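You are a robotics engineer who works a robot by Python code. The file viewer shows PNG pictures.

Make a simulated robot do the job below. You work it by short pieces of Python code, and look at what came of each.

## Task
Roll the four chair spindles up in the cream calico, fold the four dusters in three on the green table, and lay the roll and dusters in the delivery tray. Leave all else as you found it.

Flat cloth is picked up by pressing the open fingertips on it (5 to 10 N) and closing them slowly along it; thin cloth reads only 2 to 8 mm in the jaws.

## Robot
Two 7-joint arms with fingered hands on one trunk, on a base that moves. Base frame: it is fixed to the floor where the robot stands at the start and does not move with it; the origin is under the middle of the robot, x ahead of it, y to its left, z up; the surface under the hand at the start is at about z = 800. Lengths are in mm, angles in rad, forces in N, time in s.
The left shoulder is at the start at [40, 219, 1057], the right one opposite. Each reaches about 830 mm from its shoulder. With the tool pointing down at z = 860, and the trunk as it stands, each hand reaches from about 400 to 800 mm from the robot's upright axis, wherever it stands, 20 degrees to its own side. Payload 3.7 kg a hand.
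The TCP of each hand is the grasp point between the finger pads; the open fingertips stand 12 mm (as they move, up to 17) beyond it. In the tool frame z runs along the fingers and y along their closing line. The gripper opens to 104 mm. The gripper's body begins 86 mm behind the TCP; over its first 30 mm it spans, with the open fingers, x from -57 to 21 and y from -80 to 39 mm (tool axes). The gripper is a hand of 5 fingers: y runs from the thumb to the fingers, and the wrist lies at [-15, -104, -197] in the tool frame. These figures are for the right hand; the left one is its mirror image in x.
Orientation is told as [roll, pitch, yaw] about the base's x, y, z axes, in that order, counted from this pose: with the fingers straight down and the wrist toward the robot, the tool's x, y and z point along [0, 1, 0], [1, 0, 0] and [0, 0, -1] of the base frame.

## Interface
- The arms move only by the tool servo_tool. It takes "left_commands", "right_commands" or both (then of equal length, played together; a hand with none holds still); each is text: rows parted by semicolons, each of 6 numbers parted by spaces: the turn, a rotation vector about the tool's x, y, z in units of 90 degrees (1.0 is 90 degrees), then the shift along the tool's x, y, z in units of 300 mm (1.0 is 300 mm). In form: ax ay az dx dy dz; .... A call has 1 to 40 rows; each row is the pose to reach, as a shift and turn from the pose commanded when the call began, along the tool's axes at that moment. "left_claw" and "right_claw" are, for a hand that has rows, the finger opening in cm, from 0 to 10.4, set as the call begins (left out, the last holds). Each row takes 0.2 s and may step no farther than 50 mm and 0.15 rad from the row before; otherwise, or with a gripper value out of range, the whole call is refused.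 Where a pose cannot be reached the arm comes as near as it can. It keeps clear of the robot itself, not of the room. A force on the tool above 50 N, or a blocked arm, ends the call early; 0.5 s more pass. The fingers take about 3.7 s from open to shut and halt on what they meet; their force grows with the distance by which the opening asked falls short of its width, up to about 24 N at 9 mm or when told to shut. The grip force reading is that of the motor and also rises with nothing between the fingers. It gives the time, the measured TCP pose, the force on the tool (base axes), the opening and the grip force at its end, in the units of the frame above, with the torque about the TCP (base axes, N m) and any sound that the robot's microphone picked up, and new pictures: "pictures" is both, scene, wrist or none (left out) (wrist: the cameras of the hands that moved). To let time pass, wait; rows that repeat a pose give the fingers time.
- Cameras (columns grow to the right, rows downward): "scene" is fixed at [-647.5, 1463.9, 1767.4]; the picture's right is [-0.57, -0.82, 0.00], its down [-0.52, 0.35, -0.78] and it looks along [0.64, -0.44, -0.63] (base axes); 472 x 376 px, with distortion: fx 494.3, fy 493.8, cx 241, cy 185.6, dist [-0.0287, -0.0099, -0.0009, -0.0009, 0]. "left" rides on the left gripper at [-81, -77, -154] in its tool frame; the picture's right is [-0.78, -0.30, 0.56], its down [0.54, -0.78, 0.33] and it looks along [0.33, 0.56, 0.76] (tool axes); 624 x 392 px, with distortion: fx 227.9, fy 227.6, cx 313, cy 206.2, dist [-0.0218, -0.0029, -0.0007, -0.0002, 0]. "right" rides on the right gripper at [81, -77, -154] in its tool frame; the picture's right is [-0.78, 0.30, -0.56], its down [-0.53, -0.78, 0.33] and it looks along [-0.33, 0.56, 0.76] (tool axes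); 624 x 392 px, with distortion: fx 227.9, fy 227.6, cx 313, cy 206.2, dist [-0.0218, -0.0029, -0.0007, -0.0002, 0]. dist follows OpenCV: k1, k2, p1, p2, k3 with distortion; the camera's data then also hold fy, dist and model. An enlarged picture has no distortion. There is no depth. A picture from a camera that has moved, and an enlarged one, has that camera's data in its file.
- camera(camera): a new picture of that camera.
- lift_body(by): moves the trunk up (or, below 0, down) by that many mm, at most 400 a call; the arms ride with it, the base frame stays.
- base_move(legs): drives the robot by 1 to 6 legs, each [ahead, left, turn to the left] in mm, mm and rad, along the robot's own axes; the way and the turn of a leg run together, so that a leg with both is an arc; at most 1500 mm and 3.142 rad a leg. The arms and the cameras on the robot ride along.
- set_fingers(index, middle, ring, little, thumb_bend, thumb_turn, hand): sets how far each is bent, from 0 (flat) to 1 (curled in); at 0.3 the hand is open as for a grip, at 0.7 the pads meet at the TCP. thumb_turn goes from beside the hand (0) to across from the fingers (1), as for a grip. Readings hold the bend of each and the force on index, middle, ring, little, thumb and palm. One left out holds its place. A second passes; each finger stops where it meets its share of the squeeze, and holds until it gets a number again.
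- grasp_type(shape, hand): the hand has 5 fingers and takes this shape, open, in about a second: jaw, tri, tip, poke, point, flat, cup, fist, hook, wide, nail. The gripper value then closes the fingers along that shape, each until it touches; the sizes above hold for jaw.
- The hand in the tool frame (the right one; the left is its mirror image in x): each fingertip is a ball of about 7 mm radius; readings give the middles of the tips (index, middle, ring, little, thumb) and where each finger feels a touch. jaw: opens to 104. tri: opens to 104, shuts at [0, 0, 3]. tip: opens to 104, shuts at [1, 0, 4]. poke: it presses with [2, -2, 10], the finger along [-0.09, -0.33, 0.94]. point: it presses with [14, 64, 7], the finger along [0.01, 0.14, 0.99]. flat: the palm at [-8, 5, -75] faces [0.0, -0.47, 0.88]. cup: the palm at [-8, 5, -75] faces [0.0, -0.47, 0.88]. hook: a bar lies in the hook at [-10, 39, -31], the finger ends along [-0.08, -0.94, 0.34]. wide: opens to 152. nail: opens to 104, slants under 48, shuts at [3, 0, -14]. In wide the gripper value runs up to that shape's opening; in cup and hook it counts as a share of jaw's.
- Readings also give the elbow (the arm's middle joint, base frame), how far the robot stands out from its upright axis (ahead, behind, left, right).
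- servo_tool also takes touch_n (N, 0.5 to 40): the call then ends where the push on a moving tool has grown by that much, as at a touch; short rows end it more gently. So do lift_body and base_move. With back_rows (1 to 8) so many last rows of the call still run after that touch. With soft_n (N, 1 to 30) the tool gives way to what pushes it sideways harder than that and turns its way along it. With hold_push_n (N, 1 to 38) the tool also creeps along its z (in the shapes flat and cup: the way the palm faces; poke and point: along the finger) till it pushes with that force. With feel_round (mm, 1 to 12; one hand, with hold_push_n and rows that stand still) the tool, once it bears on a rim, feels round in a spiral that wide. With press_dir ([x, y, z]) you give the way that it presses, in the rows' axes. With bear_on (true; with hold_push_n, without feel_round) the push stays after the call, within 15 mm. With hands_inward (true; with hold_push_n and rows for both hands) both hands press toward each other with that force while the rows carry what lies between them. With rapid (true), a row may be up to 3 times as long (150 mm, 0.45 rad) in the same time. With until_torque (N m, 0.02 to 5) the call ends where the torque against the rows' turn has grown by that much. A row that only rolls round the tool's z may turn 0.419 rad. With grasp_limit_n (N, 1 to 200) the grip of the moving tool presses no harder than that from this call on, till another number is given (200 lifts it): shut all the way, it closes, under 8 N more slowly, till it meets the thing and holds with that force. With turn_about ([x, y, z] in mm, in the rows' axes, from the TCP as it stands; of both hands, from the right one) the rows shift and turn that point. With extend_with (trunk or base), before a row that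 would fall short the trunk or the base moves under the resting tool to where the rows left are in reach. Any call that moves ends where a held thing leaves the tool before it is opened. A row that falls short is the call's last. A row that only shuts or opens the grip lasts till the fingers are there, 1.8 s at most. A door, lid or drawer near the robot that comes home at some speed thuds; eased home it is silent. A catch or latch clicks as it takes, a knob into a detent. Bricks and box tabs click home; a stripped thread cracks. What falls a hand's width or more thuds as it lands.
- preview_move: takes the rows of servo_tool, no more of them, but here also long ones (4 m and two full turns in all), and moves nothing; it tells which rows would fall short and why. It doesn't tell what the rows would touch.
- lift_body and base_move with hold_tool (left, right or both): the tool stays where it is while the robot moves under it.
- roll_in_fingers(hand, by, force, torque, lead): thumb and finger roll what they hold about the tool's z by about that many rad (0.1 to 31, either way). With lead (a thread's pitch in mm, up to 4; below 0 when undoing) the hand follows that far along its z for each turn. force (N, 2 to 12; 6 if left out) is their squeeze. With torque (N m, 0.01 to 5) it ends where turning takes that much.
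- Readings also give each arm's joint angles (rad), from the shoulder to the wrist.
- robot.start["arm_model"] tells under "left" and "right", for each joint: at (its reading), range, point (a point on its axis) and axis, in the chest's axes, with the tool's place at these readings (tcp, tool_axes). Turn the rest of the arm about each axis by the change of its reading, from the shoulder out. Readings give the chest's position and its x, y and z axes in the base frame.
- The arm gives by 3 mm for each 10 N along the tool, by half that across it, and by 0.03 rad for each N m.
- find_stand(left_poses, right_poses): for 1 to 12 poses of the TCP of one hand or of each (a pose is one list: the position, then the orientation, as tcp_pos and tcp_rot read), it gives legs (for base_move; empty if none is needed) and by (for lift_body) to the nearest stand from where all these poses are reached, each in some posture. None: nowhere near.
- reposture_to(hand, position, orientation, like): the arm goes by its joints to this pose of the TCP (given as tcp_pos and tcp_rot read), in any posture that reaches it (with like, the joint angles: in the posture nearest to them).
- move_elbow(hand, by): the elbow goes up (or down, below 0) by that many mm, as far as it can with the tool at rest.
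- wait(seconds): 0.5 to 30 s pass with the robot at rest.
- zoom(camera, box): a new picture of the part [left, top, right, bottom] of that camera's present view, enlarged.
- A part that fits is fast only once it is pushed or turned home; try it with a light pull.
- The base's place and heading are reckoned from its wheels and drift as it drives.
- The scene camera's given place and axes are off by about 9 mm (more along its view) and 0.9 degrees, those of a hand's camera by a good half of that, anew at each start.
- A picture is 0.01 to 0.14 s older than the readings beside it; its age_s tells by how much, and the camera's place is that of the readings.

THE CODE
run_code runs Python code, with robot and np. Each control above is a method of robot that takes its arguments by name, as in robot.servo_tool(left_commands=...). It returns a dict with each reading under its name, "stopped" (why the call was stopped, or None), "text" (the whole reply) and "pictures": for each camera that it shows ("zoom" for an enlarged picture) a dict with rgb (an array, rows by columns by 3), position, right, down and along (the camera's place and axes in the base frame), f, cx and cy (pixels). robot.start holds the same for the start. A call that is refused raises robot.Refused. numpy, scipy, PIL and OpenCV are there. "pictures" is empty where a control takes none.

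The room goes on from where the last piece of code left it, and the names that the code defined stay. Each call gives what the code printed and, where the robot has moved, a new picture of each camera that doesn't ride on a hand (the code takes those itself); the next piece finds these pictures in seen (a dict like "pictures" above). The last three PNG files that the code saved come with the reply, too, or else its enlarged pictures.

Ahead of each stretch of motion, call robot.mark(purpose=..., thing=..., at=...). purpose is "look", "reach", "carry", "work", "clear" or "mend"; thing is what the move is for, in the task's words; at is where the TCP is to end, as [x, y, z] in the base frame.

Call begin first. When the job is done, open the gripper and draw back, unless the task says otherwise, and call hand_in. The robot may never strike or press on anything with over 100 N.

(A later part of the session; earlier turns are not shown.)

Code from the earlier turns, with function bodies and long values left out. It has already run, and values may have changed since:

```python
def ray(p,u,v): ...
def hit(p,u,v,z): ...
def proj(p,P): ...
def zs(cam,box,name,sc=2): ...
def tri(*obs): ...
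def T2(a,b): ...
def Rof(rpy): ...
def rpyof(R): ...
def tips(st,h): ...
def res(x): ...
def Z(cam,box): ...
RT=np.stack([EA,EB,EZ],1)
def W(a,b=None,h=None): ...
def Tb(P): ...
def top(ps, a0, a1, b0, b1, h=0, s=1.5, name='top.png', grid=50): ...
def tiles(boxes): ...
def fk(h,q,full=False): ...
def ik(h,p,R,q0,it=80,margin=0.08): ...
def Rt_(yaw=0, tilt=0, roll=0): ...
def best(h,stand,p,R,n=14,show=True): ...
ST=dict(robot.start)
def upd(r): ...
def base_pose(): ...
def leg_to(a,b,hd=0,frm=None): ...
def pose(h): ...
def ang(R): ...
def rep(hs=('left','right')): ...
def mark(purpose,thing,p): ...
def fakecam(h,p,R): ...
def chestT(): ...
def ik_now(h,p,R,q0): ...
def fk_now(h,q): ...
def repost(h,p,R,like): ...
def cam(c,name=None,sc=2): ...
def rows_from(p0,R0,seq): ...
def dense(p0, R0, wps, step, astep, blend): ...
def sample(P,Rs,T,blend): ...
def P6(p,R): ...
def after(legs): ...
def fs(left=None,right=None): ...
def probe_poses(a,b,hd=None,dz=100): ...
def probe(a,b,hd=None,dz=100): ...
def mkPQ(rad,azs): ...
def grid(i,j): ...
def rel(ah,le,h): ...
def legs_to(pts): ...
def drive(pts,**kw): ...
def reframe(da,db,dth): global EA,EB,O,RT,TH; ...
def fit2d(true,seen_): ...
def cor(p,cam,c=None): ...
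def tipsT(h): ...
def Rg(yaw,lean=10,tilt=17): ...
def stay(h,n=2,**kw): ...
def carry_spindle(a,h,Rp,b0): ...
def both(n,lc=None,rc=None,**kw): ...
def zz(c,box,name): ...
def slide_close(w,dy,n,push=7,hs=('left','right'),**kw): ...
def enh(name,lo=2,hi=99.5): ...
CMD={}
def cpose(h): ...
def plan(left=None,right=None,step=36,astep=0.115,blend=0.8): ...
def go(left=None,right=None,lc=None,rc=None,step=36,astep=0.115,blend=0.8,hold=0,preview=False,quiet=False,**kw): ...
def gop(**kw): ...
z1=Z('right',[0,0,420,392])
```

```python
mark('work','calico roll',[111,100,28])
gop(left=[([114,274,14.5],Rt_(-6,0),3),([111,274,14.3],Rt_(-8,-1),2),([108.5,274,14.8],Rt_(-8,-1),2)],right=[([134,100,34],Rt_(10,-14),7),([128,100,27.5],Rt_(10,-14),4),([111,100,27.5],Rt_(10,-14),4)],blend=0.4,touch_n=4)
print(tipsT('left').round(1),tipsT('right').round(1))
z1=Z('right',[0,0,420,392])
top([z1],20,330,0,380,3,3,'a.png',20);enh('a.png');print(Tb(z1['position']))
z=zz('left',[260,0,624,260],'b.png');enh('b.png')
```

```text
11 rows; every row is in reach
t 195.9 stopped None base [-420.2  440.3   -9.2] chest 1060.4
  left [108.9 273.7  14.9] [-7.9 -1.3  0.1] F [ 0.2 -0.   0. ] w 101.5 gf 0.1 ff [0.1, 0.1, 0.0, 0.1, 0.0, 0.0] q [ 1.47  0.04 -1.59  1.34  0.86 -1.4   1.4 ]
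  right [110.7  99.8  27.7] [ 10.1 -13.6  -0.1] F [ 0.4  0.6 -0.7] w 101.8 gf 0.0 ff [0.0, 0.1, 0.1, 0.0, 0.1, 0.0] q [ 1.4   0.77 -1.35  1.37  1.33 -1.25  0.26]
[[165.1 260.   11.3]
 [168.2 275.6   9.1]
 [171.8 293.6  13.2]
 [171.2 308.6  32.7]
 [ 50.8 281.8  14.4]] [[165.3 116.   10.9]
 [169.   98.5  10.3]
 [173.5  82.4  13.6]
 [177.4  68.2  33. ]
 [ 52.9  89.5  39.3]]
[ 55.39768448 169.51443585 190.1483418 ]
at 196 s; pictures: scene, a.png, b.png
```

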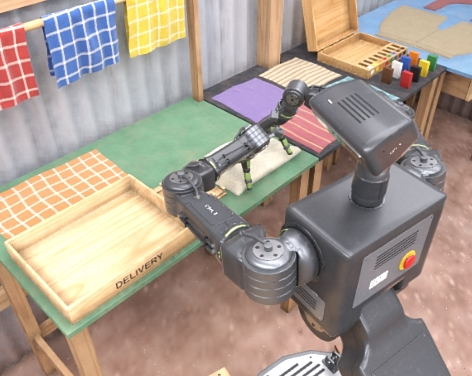

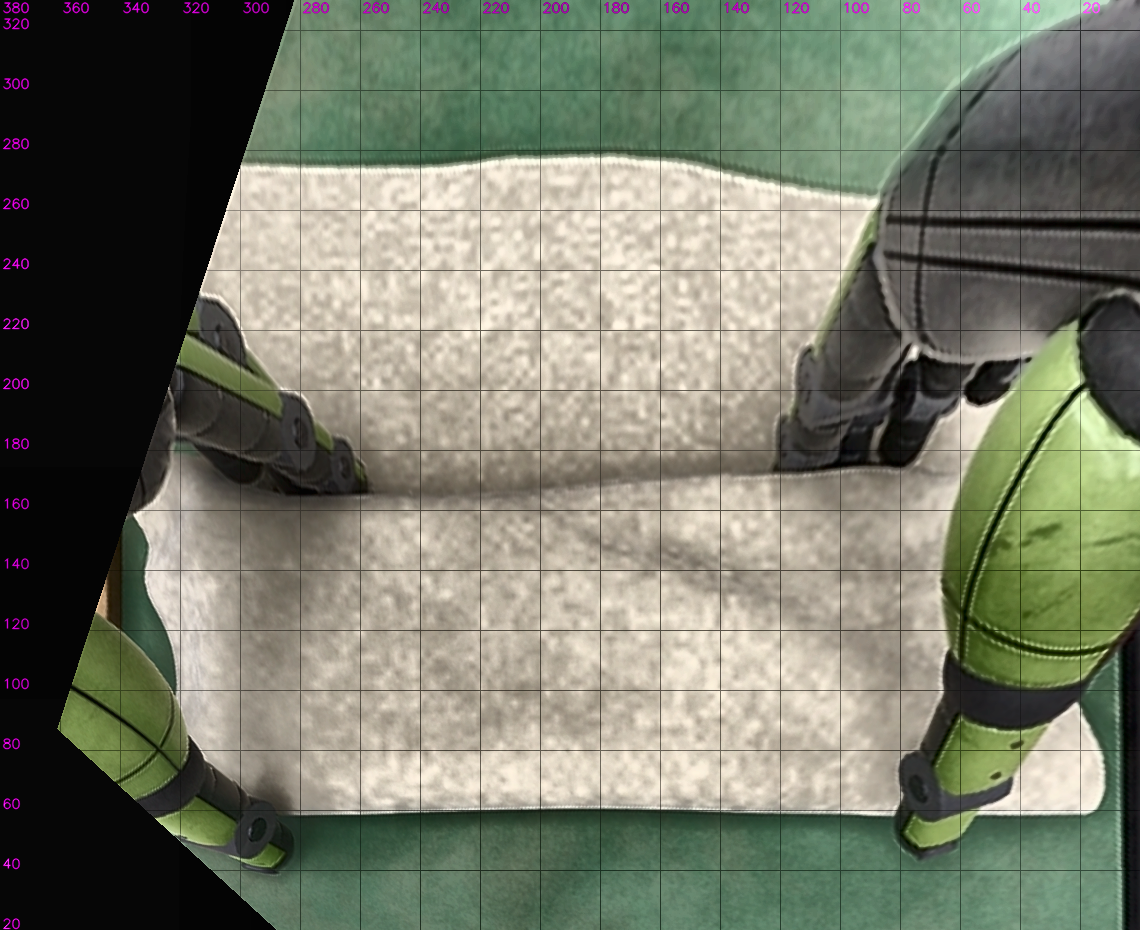

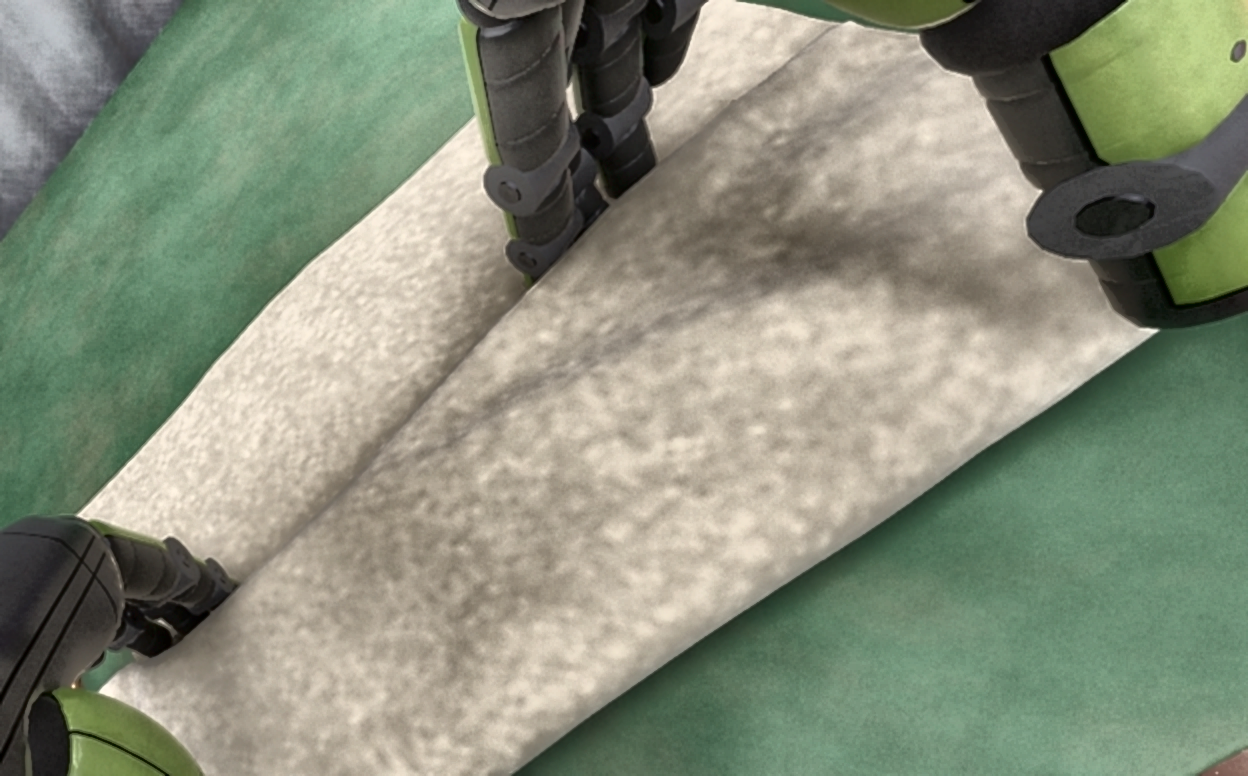

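```python
rep()
pl=cam('left','l.png'); pr=cam('right','r.png'); ps=cam('scene','s.png')
```

```text
t 195.9 stopped None base [-420.2  440.3   -9.2] chest 1060.4
  left [108.9 273.7  14.9] [-7.9 -1.3  0.1] F [ 0.2 -0.   0. ] w 101.5 gf 0.1 ff [0.1, 0.1, 0.0, 0.1, 0.0, 0.0] q [ 1.47  0.04 -1.59  1.34  0.86 -1.4   1.4 ]
  right [110.7  99.8  27.7] [ 10.1 -13.6  -0.1] F [ 0.4  0.6 -0.7] w 101.8 gf 0.0 ff [0.0, 0.1, 0.1, 0.0, 0.1, 0.0] q [ 1.4   0.77 -1.35  1.37  1.33 -1.25  0.26]
at 196 s; pictures: l.png, r.png, s.png
```

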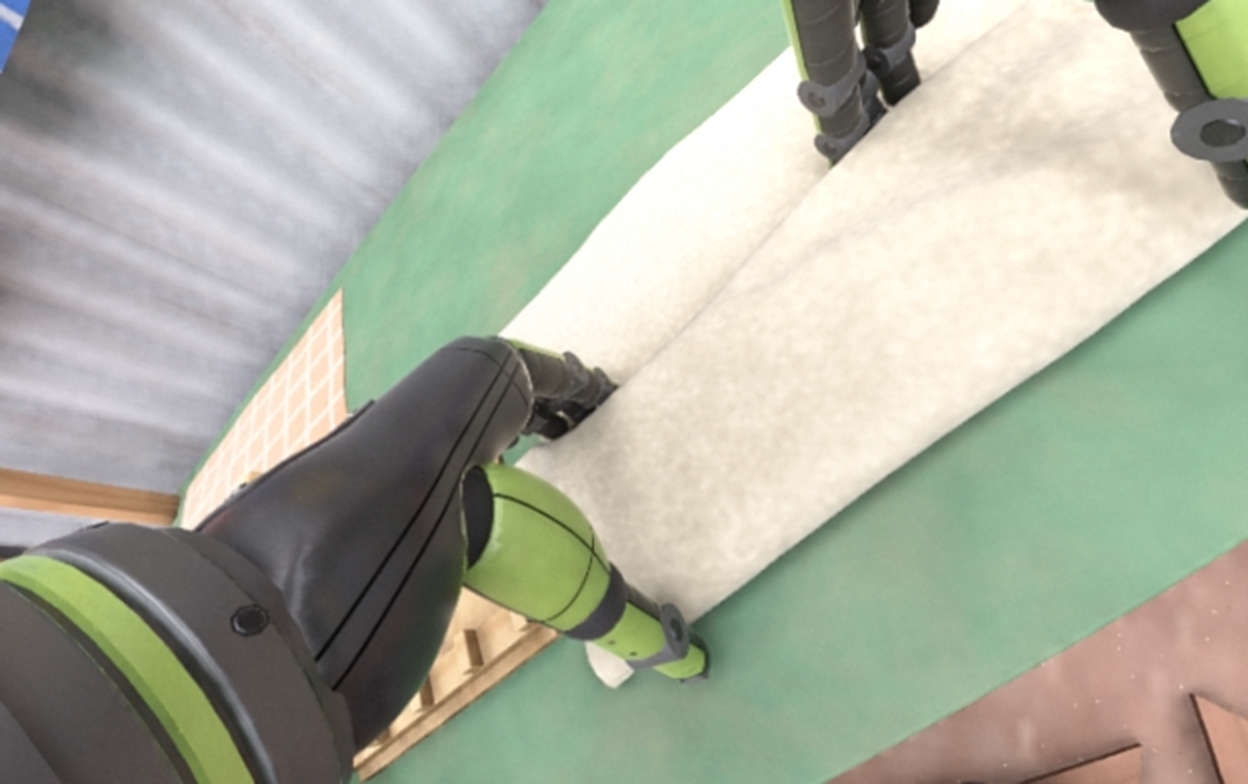

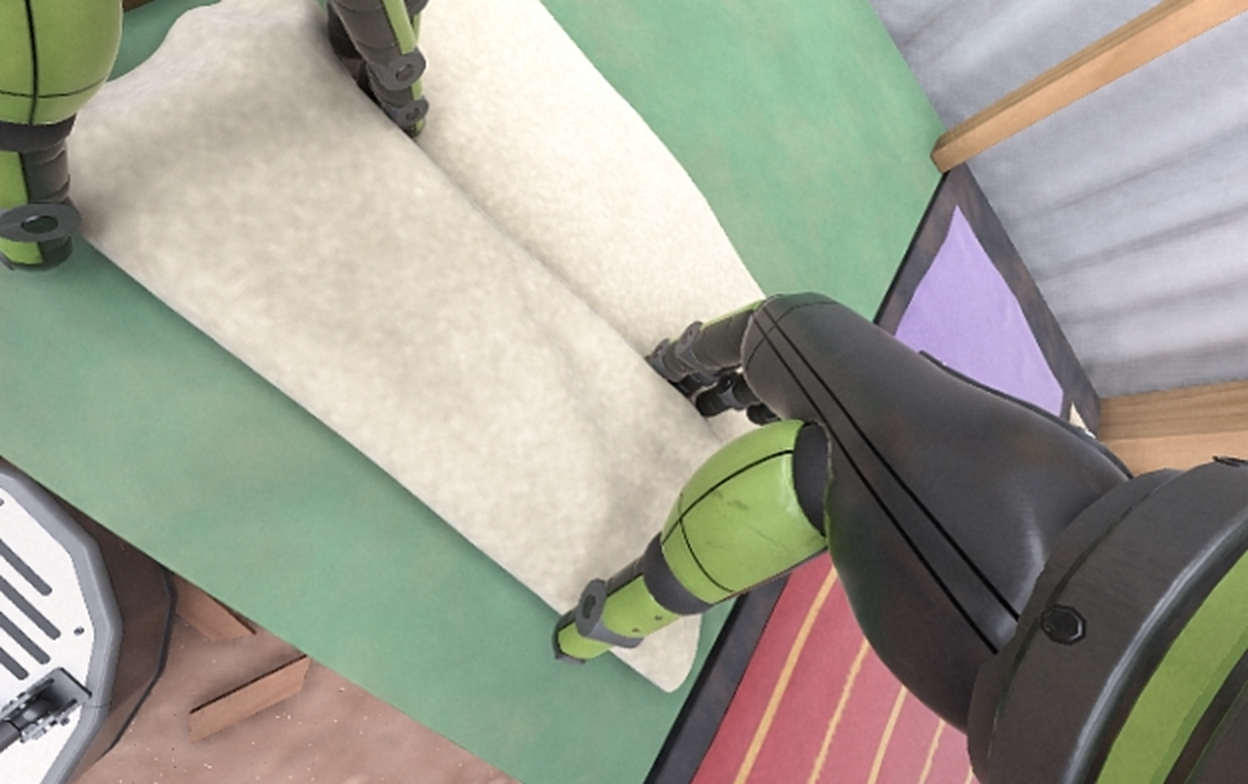

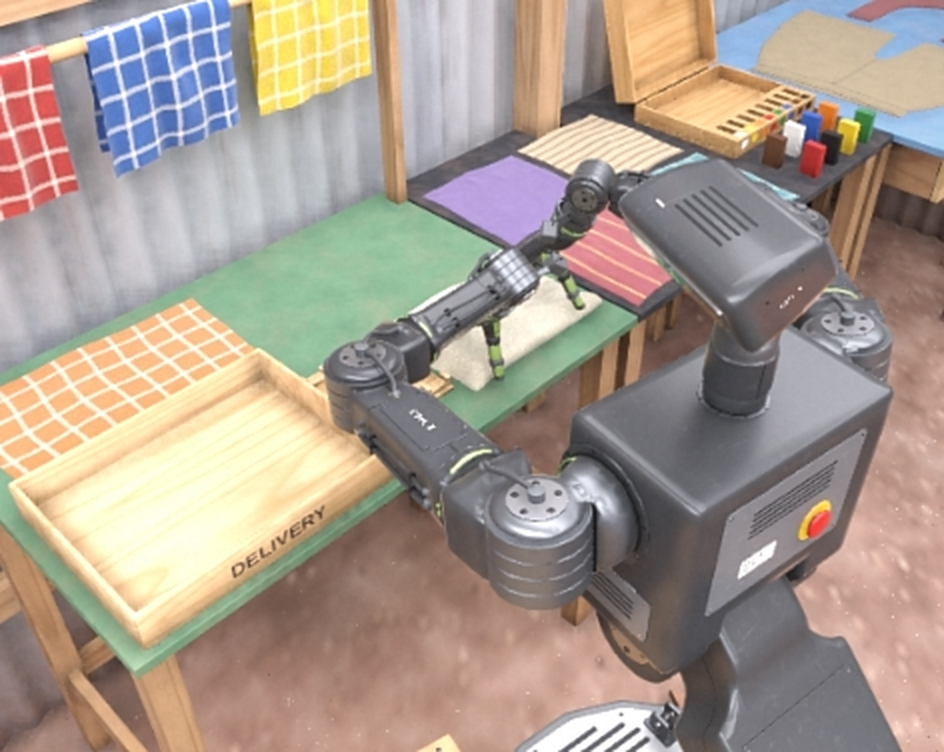

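```python
pL,RL=pose('left');pR,RR=pose('right')
# reach check for the flat-hand strokes (TCP is ~60 below and ~84 behind the finger pads)
for h,b,yw in(('left',255,-10),('right',108,10)):
    for a in (70,220,305):
        for tl in (22,28):
            print(h,a,tl,[np.round(x,2) for x in ik_now(h,np.array([a,b,-28.]),Rt_(yw,tl),np.array(ST[h+'_joint angles']))])
```

```text
left 70 22 [array([ 1.38, -0.01, -1.85,  1.6 ,  0.33, -1.5 ,  1.84]), np.float64(0.0), np.float64(0.0), array([[  40.4 ,  148.4 ,    0.9 ],
       [  40.43,  216.9 ,    1.07],
       [ 133.75,  216.41,  -17.38],
       [ 350.41,  195.97,  -65.73],
       [ 362.02,  105.25,  -94.3 ],
       [ 345.1 ,  -86.11, -146.44],
       [ 392.32,  -86.74, -174.79]])]
left 70 28 [array([ 1.36, -0.02, -1.9 ,  1.61,  0.22, -1.55,  1.9 ]), np.float64(0.01), np.float64(0.0), array([[  40.4 ,  148.4 ,    0.9 ],
       [  40.43,  216.9 ,    1.07],
       [ 133.43,  215.02,  -18.86],
       [ 348.77,  191.66,  -71.59],
       [ 356.32,  102.  , -104.53],
       [ 331.01,  -85.93, -165.08],
       [ 380.93,  -86.6 , -188.34]])]
left 220 22 [array([ 1.35, -0.05, -1.75,  1.02,  0.38, -1.03,  1.56]), np.float64(0.0), np.float64(0.0), array([[  40.4 ,  148.4 ,    0.9 ],
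       [  40.43,  216.9 ,    1.07],
       [ 133.22,  212.22,  -19.36],
       [ 348.08,  181.59,  -70.31],
       [ 406.43,  110.05,  -95.97],
       [ 493.12,  -61.9 , -146.38],
       [ 540.35,  -62.53, -174.72]])]
left 220 28 [array([ 1.34, -0.04, -1.8 ,  1.07,  0.23, -1.06,  1.68]), np.float64(0.01), np.float64(0.0), array([[  40.4 ,  148.4 ,    0.9 ],
       [  40.44,  216.9 ,    1.07],
       [ 132.91,  213.16,  -20.93],
       [ 346.95,  184.89,  -76.44],
       [ 401.4 ,  111.86, -106.16],
       [ 479.04,  -61.73, -165.01],
       [ 528.96,  -62.39, -188.27]])]
left 305 22 [array([ 1.3 , -0.32, -1.57,  0.24,  0.48, -0.61,  1.17]), np.float64(7.16), np.float64(0.01), array([[  40.4 ,  148.4 ,    0.9 ],
       [  40.44,  216.9 ,    1.07],
       [ 127.45,  186.93,  -23.  ],
       [ 324.44,   97.94,  -77.51],
       [ 411.09,   64.75, -101.44],
       [ 573.23,  -41.63, -146.34],
       [ 620.6 ,  -42.27, -174.45]])]
left 305 28 [array([ 1.29, -0.31, -1.73,  0.31,  0.36, -0.6 ,  1.43]), np.float64(0.01), np.float64(0.0), array([[  40.4 ,  148.4 ,    0.9 ],
       [  40.44,  216.9 ,    1.07],
       [ 127.6 ,  188.38,  -24.19],
       [ 324.47,  102.92,  -84.5 ],
       [ 408.82,   65.58, -110.42],
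       [ 562.91,  -48.01, -164.98],
       [ 612.84,  -48.67, -188.23]])]
right 70 22 [array([ 0.91,  1.14, -1.25,  1.91,  0.46, -0.53,  0.92]), np.float64(0.01), np.float64(0.0), array([[ 4.0400e+01, -1.5290e+02,  2.0000e-01],
       [ 4.0440e+01, -2.2140e+02,  8.0000e-02],
       [ 7.1560e+01, -3.0795e+02, -2.4310e+01],
       [ 1.6167e+02, -5.0199e+02, -8.7020e+01],
       [ 2.4066e+02, -4.5329e+02, -1.1063e+02],
       [ 3.8315e+02, -3.1893e+02, -1.4651e+02],
       [ 4.2769e+02, -3.0342e+02, -1.7477e+02]])]
right 70 28 [array([ 0.75,  1.15, -1.14,  1.92,  0.21, -0.45,  1.08]), np.float64(0.0), np.float64(0.0), array([[ 4.0400e+01, -1.5290e+02,  2.0000e-01],
       [ 4.0440e+01, -2.2140e+02,  7.0000e-02],
       [ 6.7100e+01, -3.0818e+02, -2.8430e+01],
       [ 1.4677e+02, -5.0320e+02, -1.0139e+02],
       [ 2.2579e+02, -4.5563e+02, -1.2710e+02],
       [ 3.6986e+02, -3.2358e+02, -1.6517e+02],
       [ 4.1694e+02, -3.0717e+02, -1.8833e+02]])]
right 220 22 [array([ 1.12,  0.73, -1.28,  1.26,  0.93, -0.45,  0.38]), np.float64(0.0), np.float64(0.0), array([[ 4.0400e+01, -1.5290e+02,  2.0000e-01],
       [ 4.0430e+01, -2.2140e+02,  8.0000e-02],
       [ 1.0446e+02, -2.8445e+02, -3.1200e+01],
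       [ 2.6781e+02, -4.1716e+02, -1.0476e+02],
       [ 3.5781e+02, -3.8956e+02, -1.2227e+02],
       [ 5.3119e+02, -2.9469e+02, -1.4642e+02],
       [ 5.7571e+02, -2.7920e+02, -1.7471e+02]])]
right 220 28 [array([ 1.04,  0.75, -1.22,  1.29,  0.74, -0.34,  0.51]), np.float64(0.0), np.float64(0.0), array([[ 4.0400e+01, -1.5290e+02,  2.0000e-01],
       [ 4.0440e+01, -2.2140e+02,  8.0000e-02],
       [ 1.0059e+02, -2.8588e+02, -3.5650e+01],
       [ 2.5543e+02, -4.2247e+02, -1.1977e+02],
       [ 3.4494e+02, -3.9451e+02, -1.3908e+02],
       [ 5.1790e+02, -2.9935e+02, -1.6506e+02],
       [ 5.6498e+02, -2.8296e+02, -1.8826e+02]])]
right 305 22 [array([ 1.21,  0.36, -1.17,  0.58,  1.49, -0.43, -0.38]), np.float64(0.01), np.float64(0.0), array([[ 4.0400e+01, -1.5290e+02,  2.0000e-01],
       [ 4.0430e+01, -2.2140e+02,  9.0000e-02],
       [ 1.2393e+02, -2.5473e+02, -3.1060e+01],
       [ 3.2756e+02, -3.1516e+02, -9.8820e+01],
       [ 4.2106e+02, -3.1663e+02, -1.1936e+02],
       [ 6.1509e+02, -2.8097e+02, -1.4633e+02],
       [ 6.5958e+02, -2.6547e+02, -1.7467e+02]])]
right 305 28 [array([ 1.17,  0.42, -1.22,  0.68,  1.55, -0.29, -0.39]), np.float64(0.01), np.float64(0.0), array([[ 4.0400e+01, -1.5290e+02,  2.0000e-01],
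       [ 4.0430e+01, -2.2140e+02,  8.0000e-02],
       [ 1.2067e+02, -2.5985e+02, -3.3650e+01],
       [ 3.1757e+02, -3.3234e+02, -1.0900e+02],
       [ 4.1053e+02, -3.2991e+02, -1.3181e+02],
       [ 6.0180e+02, -2.8563e+02, -1.6497e+02],
       [ 6.4885e+02, -2.6924e+02, -1.8822e+02]])]
at 196 s; pictures: none, as the robot has not moved
```

```python
mark('reach','calico roll',[70,255,62])
r=gop(left=[(pL+[4,0,14],RL,14),(pL+[0,-4,42],Rt_(-9,6),22),([70,255,62],Rt_(-10,24))],
      right=[(pR+[6,0,14],RR,14),(pR+[0,2,36],Rt_(10,-2),22),([70,108,62],Rt_(10,24))])
if r and not r['stopped']:
    upd(robot.grasp_type(shape='flat',hand='left'));upd(robot.grasp_type(shape='flat',hand='right'))
    rep()
    for h in('left','right'):print(tipsT(h).round(1))
    pl=cam('left','l.png');pr=cam('right','r.png')
    top([pl,pr],0,320,-20,360,15,2.2,'top.png')
```

```text
9 rows; every row is in reach
t 198.8 stopped None base [-420.1  440.3   -9.2] chest 1059.8
  left [ 68.8 254.5  62.4] [-10.   24.1   0.1] F [0.5 0.  1. ] w 102.0 gf 0.0 ff [0.1, 0.0, 0.1, 0.0, 0.0, 0.0] q [ 1.54  0.01 -1.74  1.7   0.46 -1.59  1.77]
  right [ 70.4 107.4  61.1] [ 9.8 24.   0. ] F [ 0.  -0.4  0.4] w 101.3 gf 0.0 ff [0.0, 0.0, 0.1, 0.0, 0.1, 0.0] q [ 1.1   1.22 -1.23  2.02  0.71 -0.64  0.8 ]
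t 200.6 stopped None base [-420.1  440.3   -9.2] chest 1059.8
  left [ 68.8 254.6  62.3] [-10.   24.1   0.1] F [ 0.5 -0.1  1. ] w 0.0 gf 0.0 ff [0.0, 0.0, 0.0, 0.0, 0.0, 0.1] q [ 1.54  0.01 -1.74  1.7   0.47 -1.59  1.77]
  right [ 70.5 107.3  61.3] [ 9.7 24.   0. ] F [ 0.  -0.4  0.5] w 96.0 gf 0.0 ff [0.0, 0.0, 0.1, 0.1, 0.0, 0.0] q [ 1.1   1.22 -1.23  2.02  0.71 -0.64  0.8 ]
[[141.9 230.7 119.6]
 [158.8 249.  123. ]
 [153.2 272.6 124.1]
 [131.4 297.5 122.8]
 [ 93.7 208.7 128. ]]
[[144.9 131.2 119.6]
 [159.1 111.7 118.9]
 [154.6  89.9 119.6]
 [131.6  64.  119.1]
 [ 92.2 157.1 124. ]]
at 201 s; pictures: scene, l.png, r.png, top.png
```

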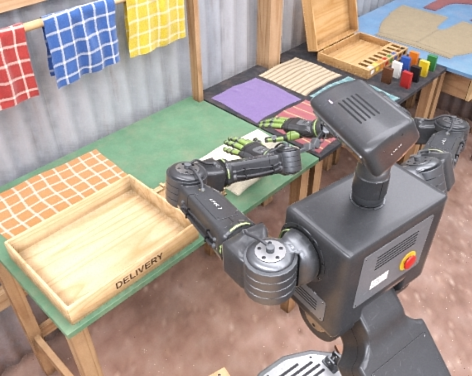

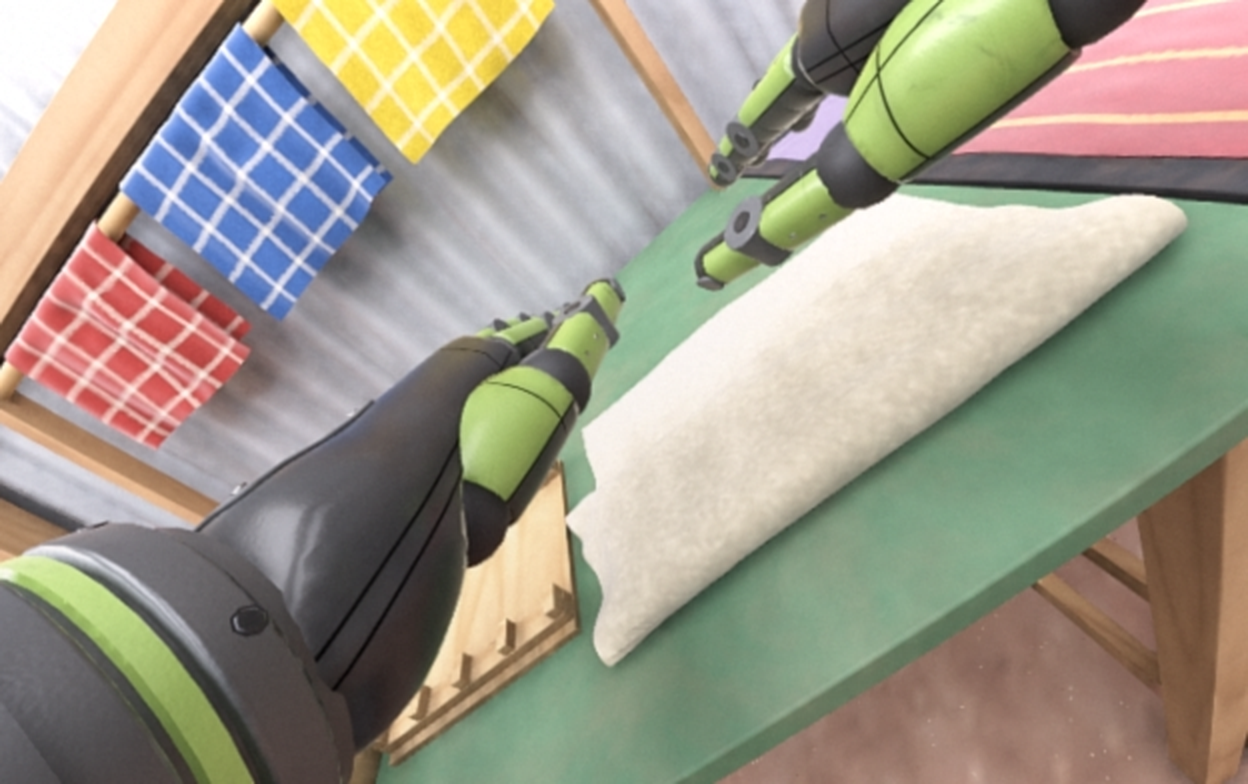

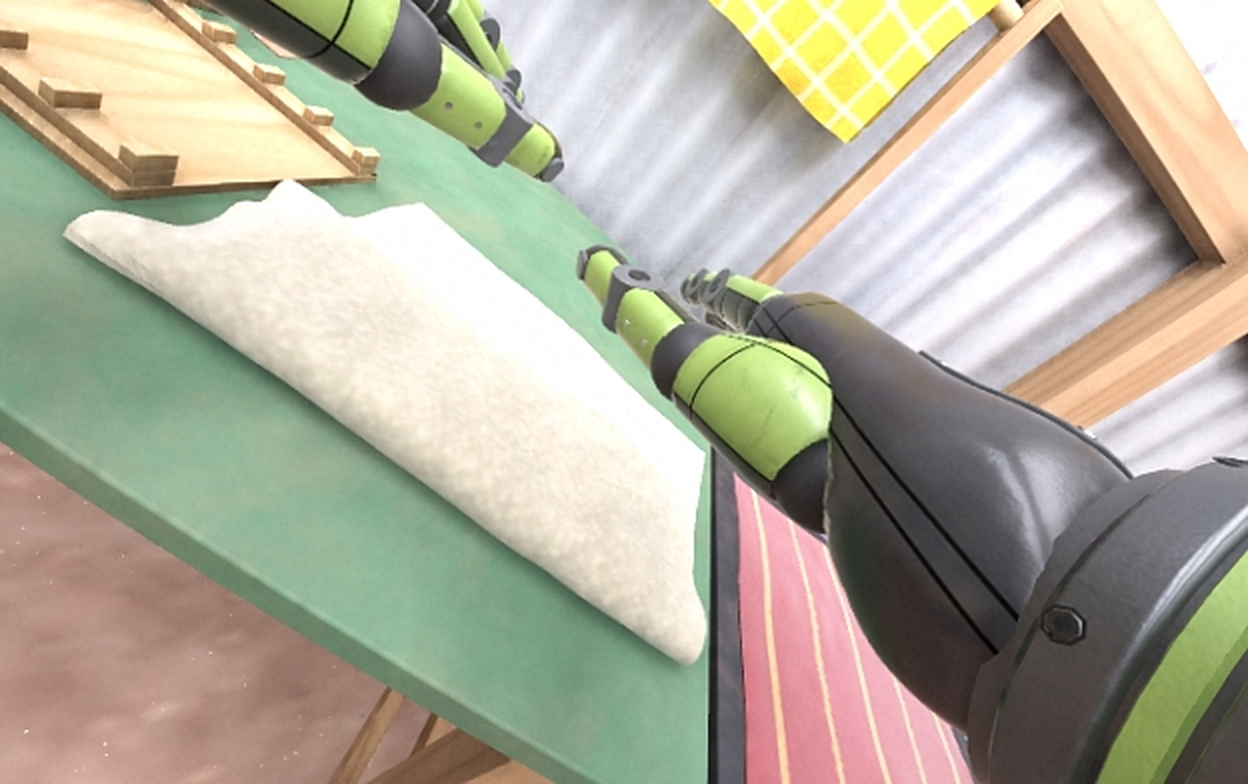

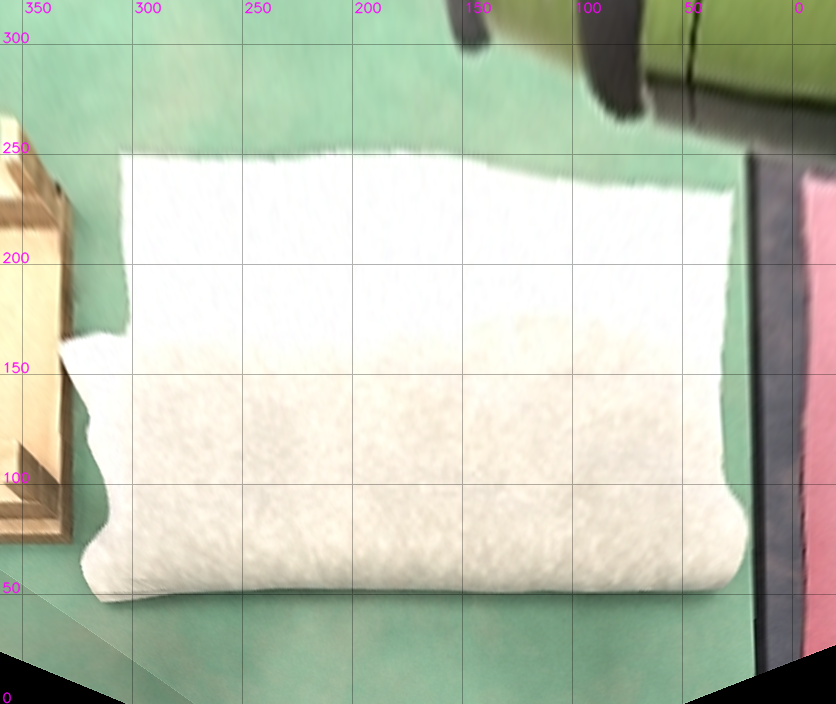

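```python
RLf=Rt_(-10,26,0);RRf=Rt_(10,26,0)
mark('reach','calico roll',[78,252,-16])
r=gop(left=[([78,252,0],RLf),([78,252,-16],RLf,12)],right=[([78,110,2],RRf),([78,110,-13],RRf,12)])
for h in('left','right'):print(tipsT(h).round(1))
def down_dir(h):
    p,R=pose(h);return [float(x) for x in R.T@np.array([0,0,-1.])]
print(down_dir('left'),down_dir('right'))
```

```text
5 rows; every row is in reach
t 202.8 stopped None base [-420.1  440.3   -9.2] chest 1060.2
  left [ 78.6 252.6 -16.5] [-10.   25.7  -0.3] F [ 0.4 -0.2  1.1] w 0.0 gf 0.0 ff [0.0, 0.1, 0.0, 0.0, 0.1, 0.1] q [ 1.4  -0.02 -1.87  1.59  0.29 -1.5   1.87]
  right [ 77.8 110.2 -13.4] [10.2 25.7  0.1] F [-0.2 -0.6  0.7] w 96.0 gf 0.1 ff [0.0, 0.0, 0.0, 0.1, 0.1, 0.1] q [ 0.88  1.14 -1.2   1.91  0.4  -0.5   0.96]
[[150.1 229.2  43. ]
 [167.  247.4  46.7]
 [161.4 271.1  47.3]
 [139.7 297.5  45.6]
 [101.6 207.4  50.4]]
[[151.  136.   49. ]
 [165.2 115.3  50.4]
 [160.   92.6  50.7]
 [138.5  66.3  51.2]
 [100.2 155.6  53.4]]
[0.004504389319610329, -0.43406486967620317, 0.9008703565940209] [-0.0009008814674438537, -0.4340648696762031, 0.9008811671500091]
at 203 s; pictures: scene
```

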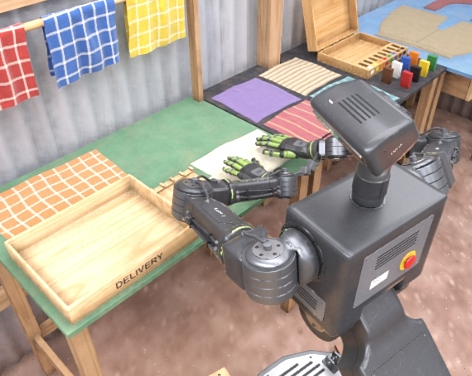

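```python
def stroke(da,pre=4,per=8,push=3.5,db=0,**kw):
    a={}
    n=max(2,int(np.ceil(abs(da)/per)))
    for h in('left','right'):
        p,R=cpose(h)
        seq=[(p,R)]*pre+[(p+np.array([da,db,0])*(i+1)/n,R) for i in range(n)]
        a[h+'_commands']=rows_from(p,R,seq)
    r=upd(robot.servo_tool(hold_push_n=push,**a,**kw));CMD.clear();rep()
    print([l for l in r['text'].split('\n') if l.startswith('heard') or 'short' in l or 'sound' in l])
    for h in('left','right'):print(tipsT(h).round(1).tolist())
    return r
mark('work','calico roll',[158,252,-24])
r=stroke(80,pre=5)
pl=cam('left','l.png');pr=cam('right','r.png');z=zz('scene',[180,110,330,215],'z.png')
```

```text
t 206.2 stopped None base [-420.2  440.3   -9.2] chest 1060.3
  left [158.9 252.8 -26.9] [-10.   25.7  -0.3] F [ 0.3 -0.2  0.9] w 0.0 gf 0.0 ff [0.0, 0.0, 0.0, 0.1, 0.0, 0.0] q [ 1.38 -0.01 -1.84  1.32  0.28 -1.24  1.76]
  right [157.6 110.  -29.6] [10.2 25.6  0. ] F [-0.5 -0.6  0.8] w 96.0 gf 0.1 ff [0.0, 0.0, 0.0, 0.0, 0.0, 0.1] q [ 1.02  0.92 -1.29  1.58  0.56 -0.42  0.78]
[]
[[231.0, 229.1, 32.9], [247.2, 247.6, 36.3], [241.6, 271.3, 36.9], [219.8, 298.5, 40.0], [181.8, 207.5, 40.0]]
[[230.9, 135.8, 32.6], [245.1, 115.1, 34.1], [239.9, 92.4, 34.4], [218.4, 66.2, 35.0], [180.1, 155.4, 37.1]]
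at 206 s; pictures: scene, l.png, r.png, z.png
```

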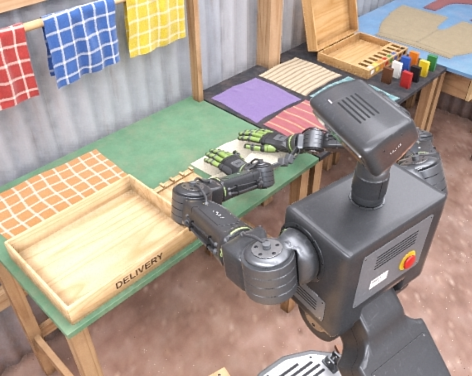

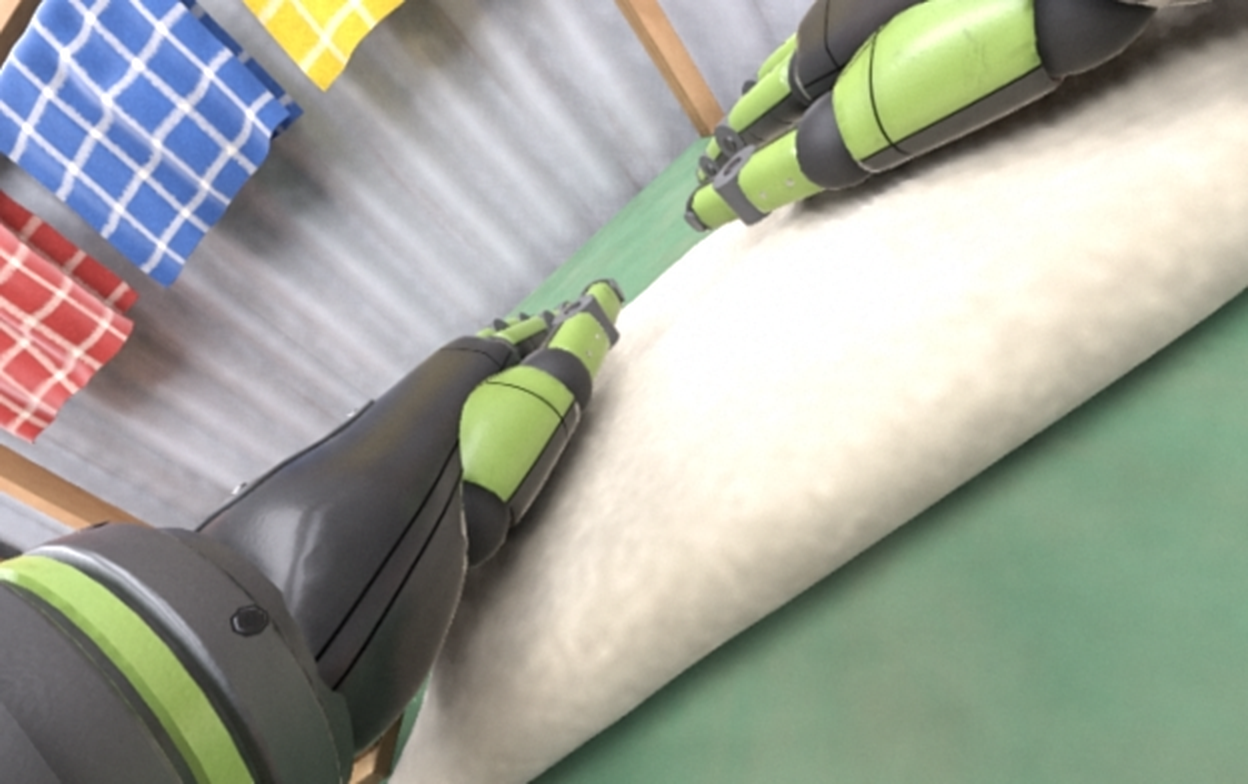

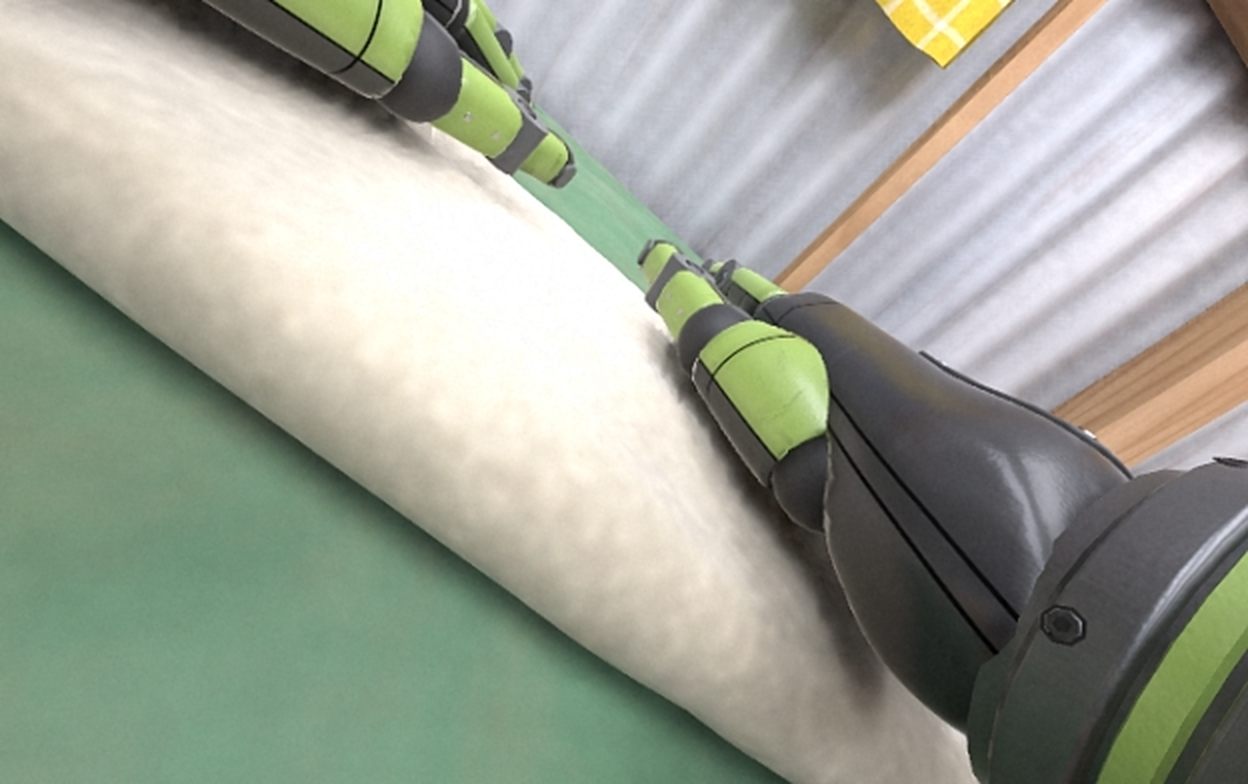

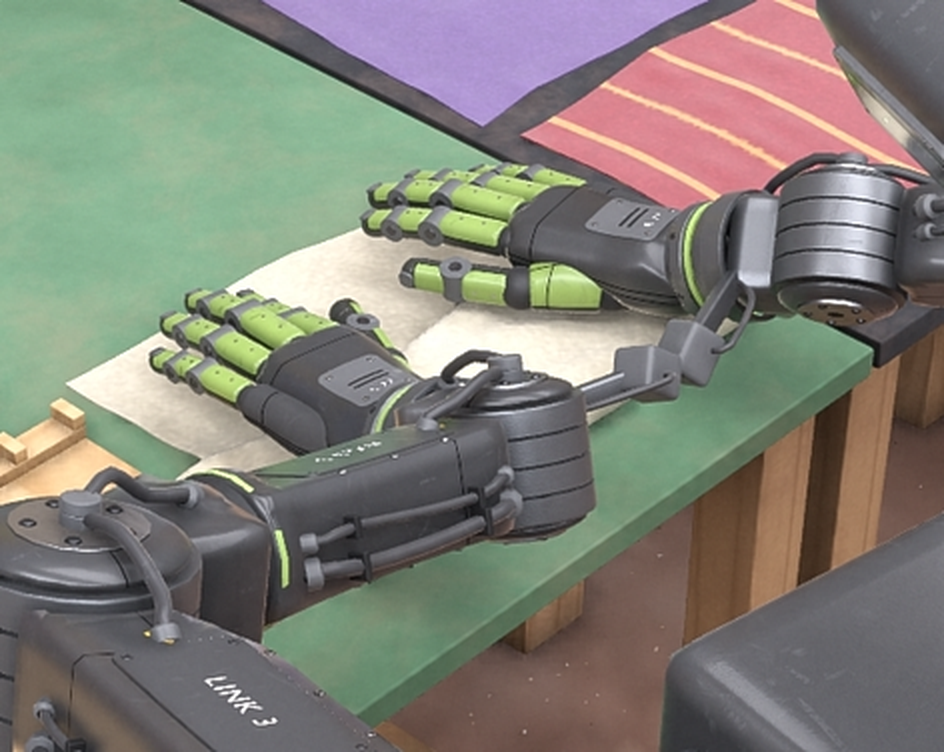

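```python
print(r['text'])
top([pl,pr],0,320,-20,360,15,2.2,'top.png')
top([z],0,320,-20,360,26,2.2,'top2.png');enh('top2.png')
```

```text
t: 206.2
left_tcp_pos: [405.6, 781.0, 771.1]
left_tcp_rot: [-0.005, -0.449, 0.014]
left_force: [0.3, -0.1, 0.9]
left_moment: [0.01, 0.16, 0.01]
left_gripper_width: 0.0
left_gripper_force: 0.0
left_shape: flat
left_bend: [0.01, 0.0, 0.0, 0.0, 0.71, 0.0]
left_finger forces: [0.0, 0.0, 0.0, 0.1, 0.0, 0.0]
left_fingertips: [[-10.9, 93.7, -21.2], [10.2, 106.6, -18.8], [32.5, 98.2, -23.7], [55.4, 75.9, -38.0], [-40.8, 56.5, -46.8]]
left_joint angles: [1.375, -0.01, -1.838, 1.316, 0.284, -1.244, 1.758]
left_elbow: [144.0, 1062.1, 994.2]
right_tcp_pos: [431.2, 640.5, 768.4]
right_tcp_rot: [0.0, -0.447, 0.367]
right_force: [-0.4, -0.7, 0.8]
right_moment: [0.0, 0.06, 0.05]
right_gripper_width: 96.0
right_gripper_force: 0.1
right_shape: flat
right_bend: [0.01, 0.0, 0.0, 0.01, 0.71, 0.0]
right_finger forces: [0.0, 0.0, 0.0, 0.0, 0.0, 0.1]
right_fingertips: [[12.4, 96.1, -22.9], [-10.4, 106.0, -19.8], [-31.9, 97.9, -24.0], [-53.9, 74.9, -35.7], [40.7, 56.1, -47.1]]
right_joint angles: [1.016, 0.925, -1.288, 1.576, 0.557, -0.417, 0.78]
right_elbow: [30.0, 401.0, 957.1]
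left joints allow a turn about the tool's z of: [1.396, -1.047]
right joints allow a turn about the tool's z of: [3.316, -0.175]
trunk travel left (down, up): [-298.0, 174.0]
robot x, y, heading: [-198.4, 856.1, 0.028]
stands out: [720.0, 400.0, 280.0, 530.0]
chest position: [-200.5, 855.4, 1060.3]
chest axes: [[0.9996, 0.0273, -0.0003], [-0.0273, 0.9996, 0.0002], [0.0003, -0.0002, 1.0]]
stops so far: 3
at 206 s; pictures: top.png, top2.png
```

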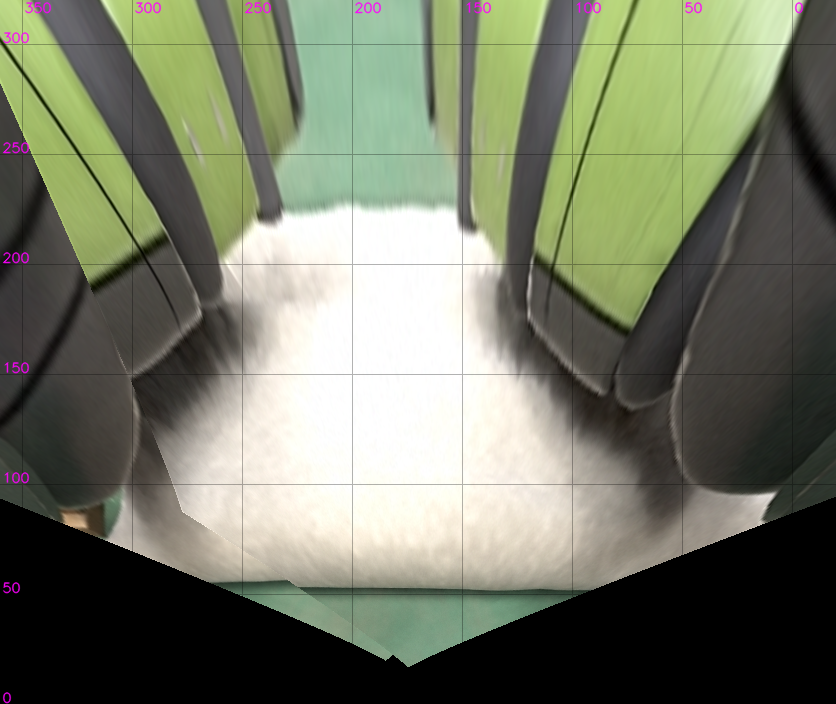

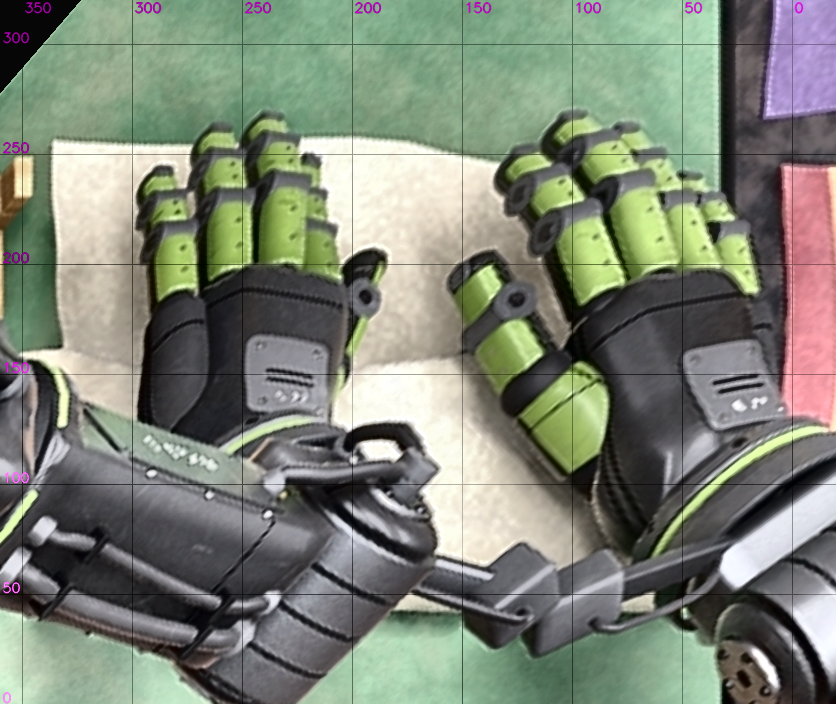

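```python
mark('mend','calico roll',[76,252,-26])
r=go(left=[([140,252,-19],RLf),([92,252,-19],RLf),([76,252,-25],RLf,12)],right=[([140,110,-21],RRf),([92,110,-21],RRf),([76,110,-27],RRf,12)])
F0={h:np.array([0,0,0.9]) for h in('left','right')}
mark('work','calico roll',[76,252,-30])
r=both(5,hold_push_n=5)
for h in('left','right'):print(tipsT(h).round(1).tolist())
pl=cam('left','l.png');pr=cam('right','r.png')
```

```text
t 207.9 stopped None base [-420.1  440.3   -9.2] chest 1060.3
  left [ 74.8 251.7 -25.2] [-10.2  26.    0.1] F [ 0.3 -0.4  1. ] w 0.0 gf 0.0 ff [0.0, 0.0, 0.0, 0.1, 0.1, 0.0] q [ 1.36 -0.02 -1.86  1.58  0.25 -1.52  1.85]
  right [ 75.3 110.  -26.5] [10.2 26.4 -0.1] F [-0.5 -0.8  0.5] w 96.0 gf 0.0 ff [0.0, 0.1, 0.0, 0.1, 0.1, 0.1] q [ 0.79  1.13 -1.14  1.9   0.33 -0.48  0.98]
t 209.4 stopped None base [-420.1  440.3   -9.2] chest 1060.3
  left [ 75.3 251.8 -29.8] [-10.2  26.    0.1] F [ 0.1 -0.3  1.1] w 0.0 gf 0.0 ff [0.0, 0.0, 0.0, 0.0, 0.0, 0.0] q [ 1.35 -0.02 -1.87  1.57  0.24 -1.51  1.86]
  right [ 75.7 110.1 -35.7] [10.2 26.5 -0. ] F [-0.4 -0.2  1.9] w 0.0 gf 0.1 ff [0.0, 0.0, 0.0, 0.0, 0.0, 0.1] q [ 0.76  1.12 -1.13  1.88  0.3  -0.46  0.99]
[[148.2, 227.9, 33.5], [163.3, 246.3, 33.9], [157.7, 270.0, 34.6], [135.8, 297.1, 37.7], [97.9, 206.2, 37.0]]
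[[147.3, 134.9, 28.9], [162.3, 115.2, 29.3], [157.1, 92.4, 29.4], [135.6, 66.2, 29.6], [97.3, 155.4, 31.5]]
at 209 s; pictures: scene, l.png, r.png
```

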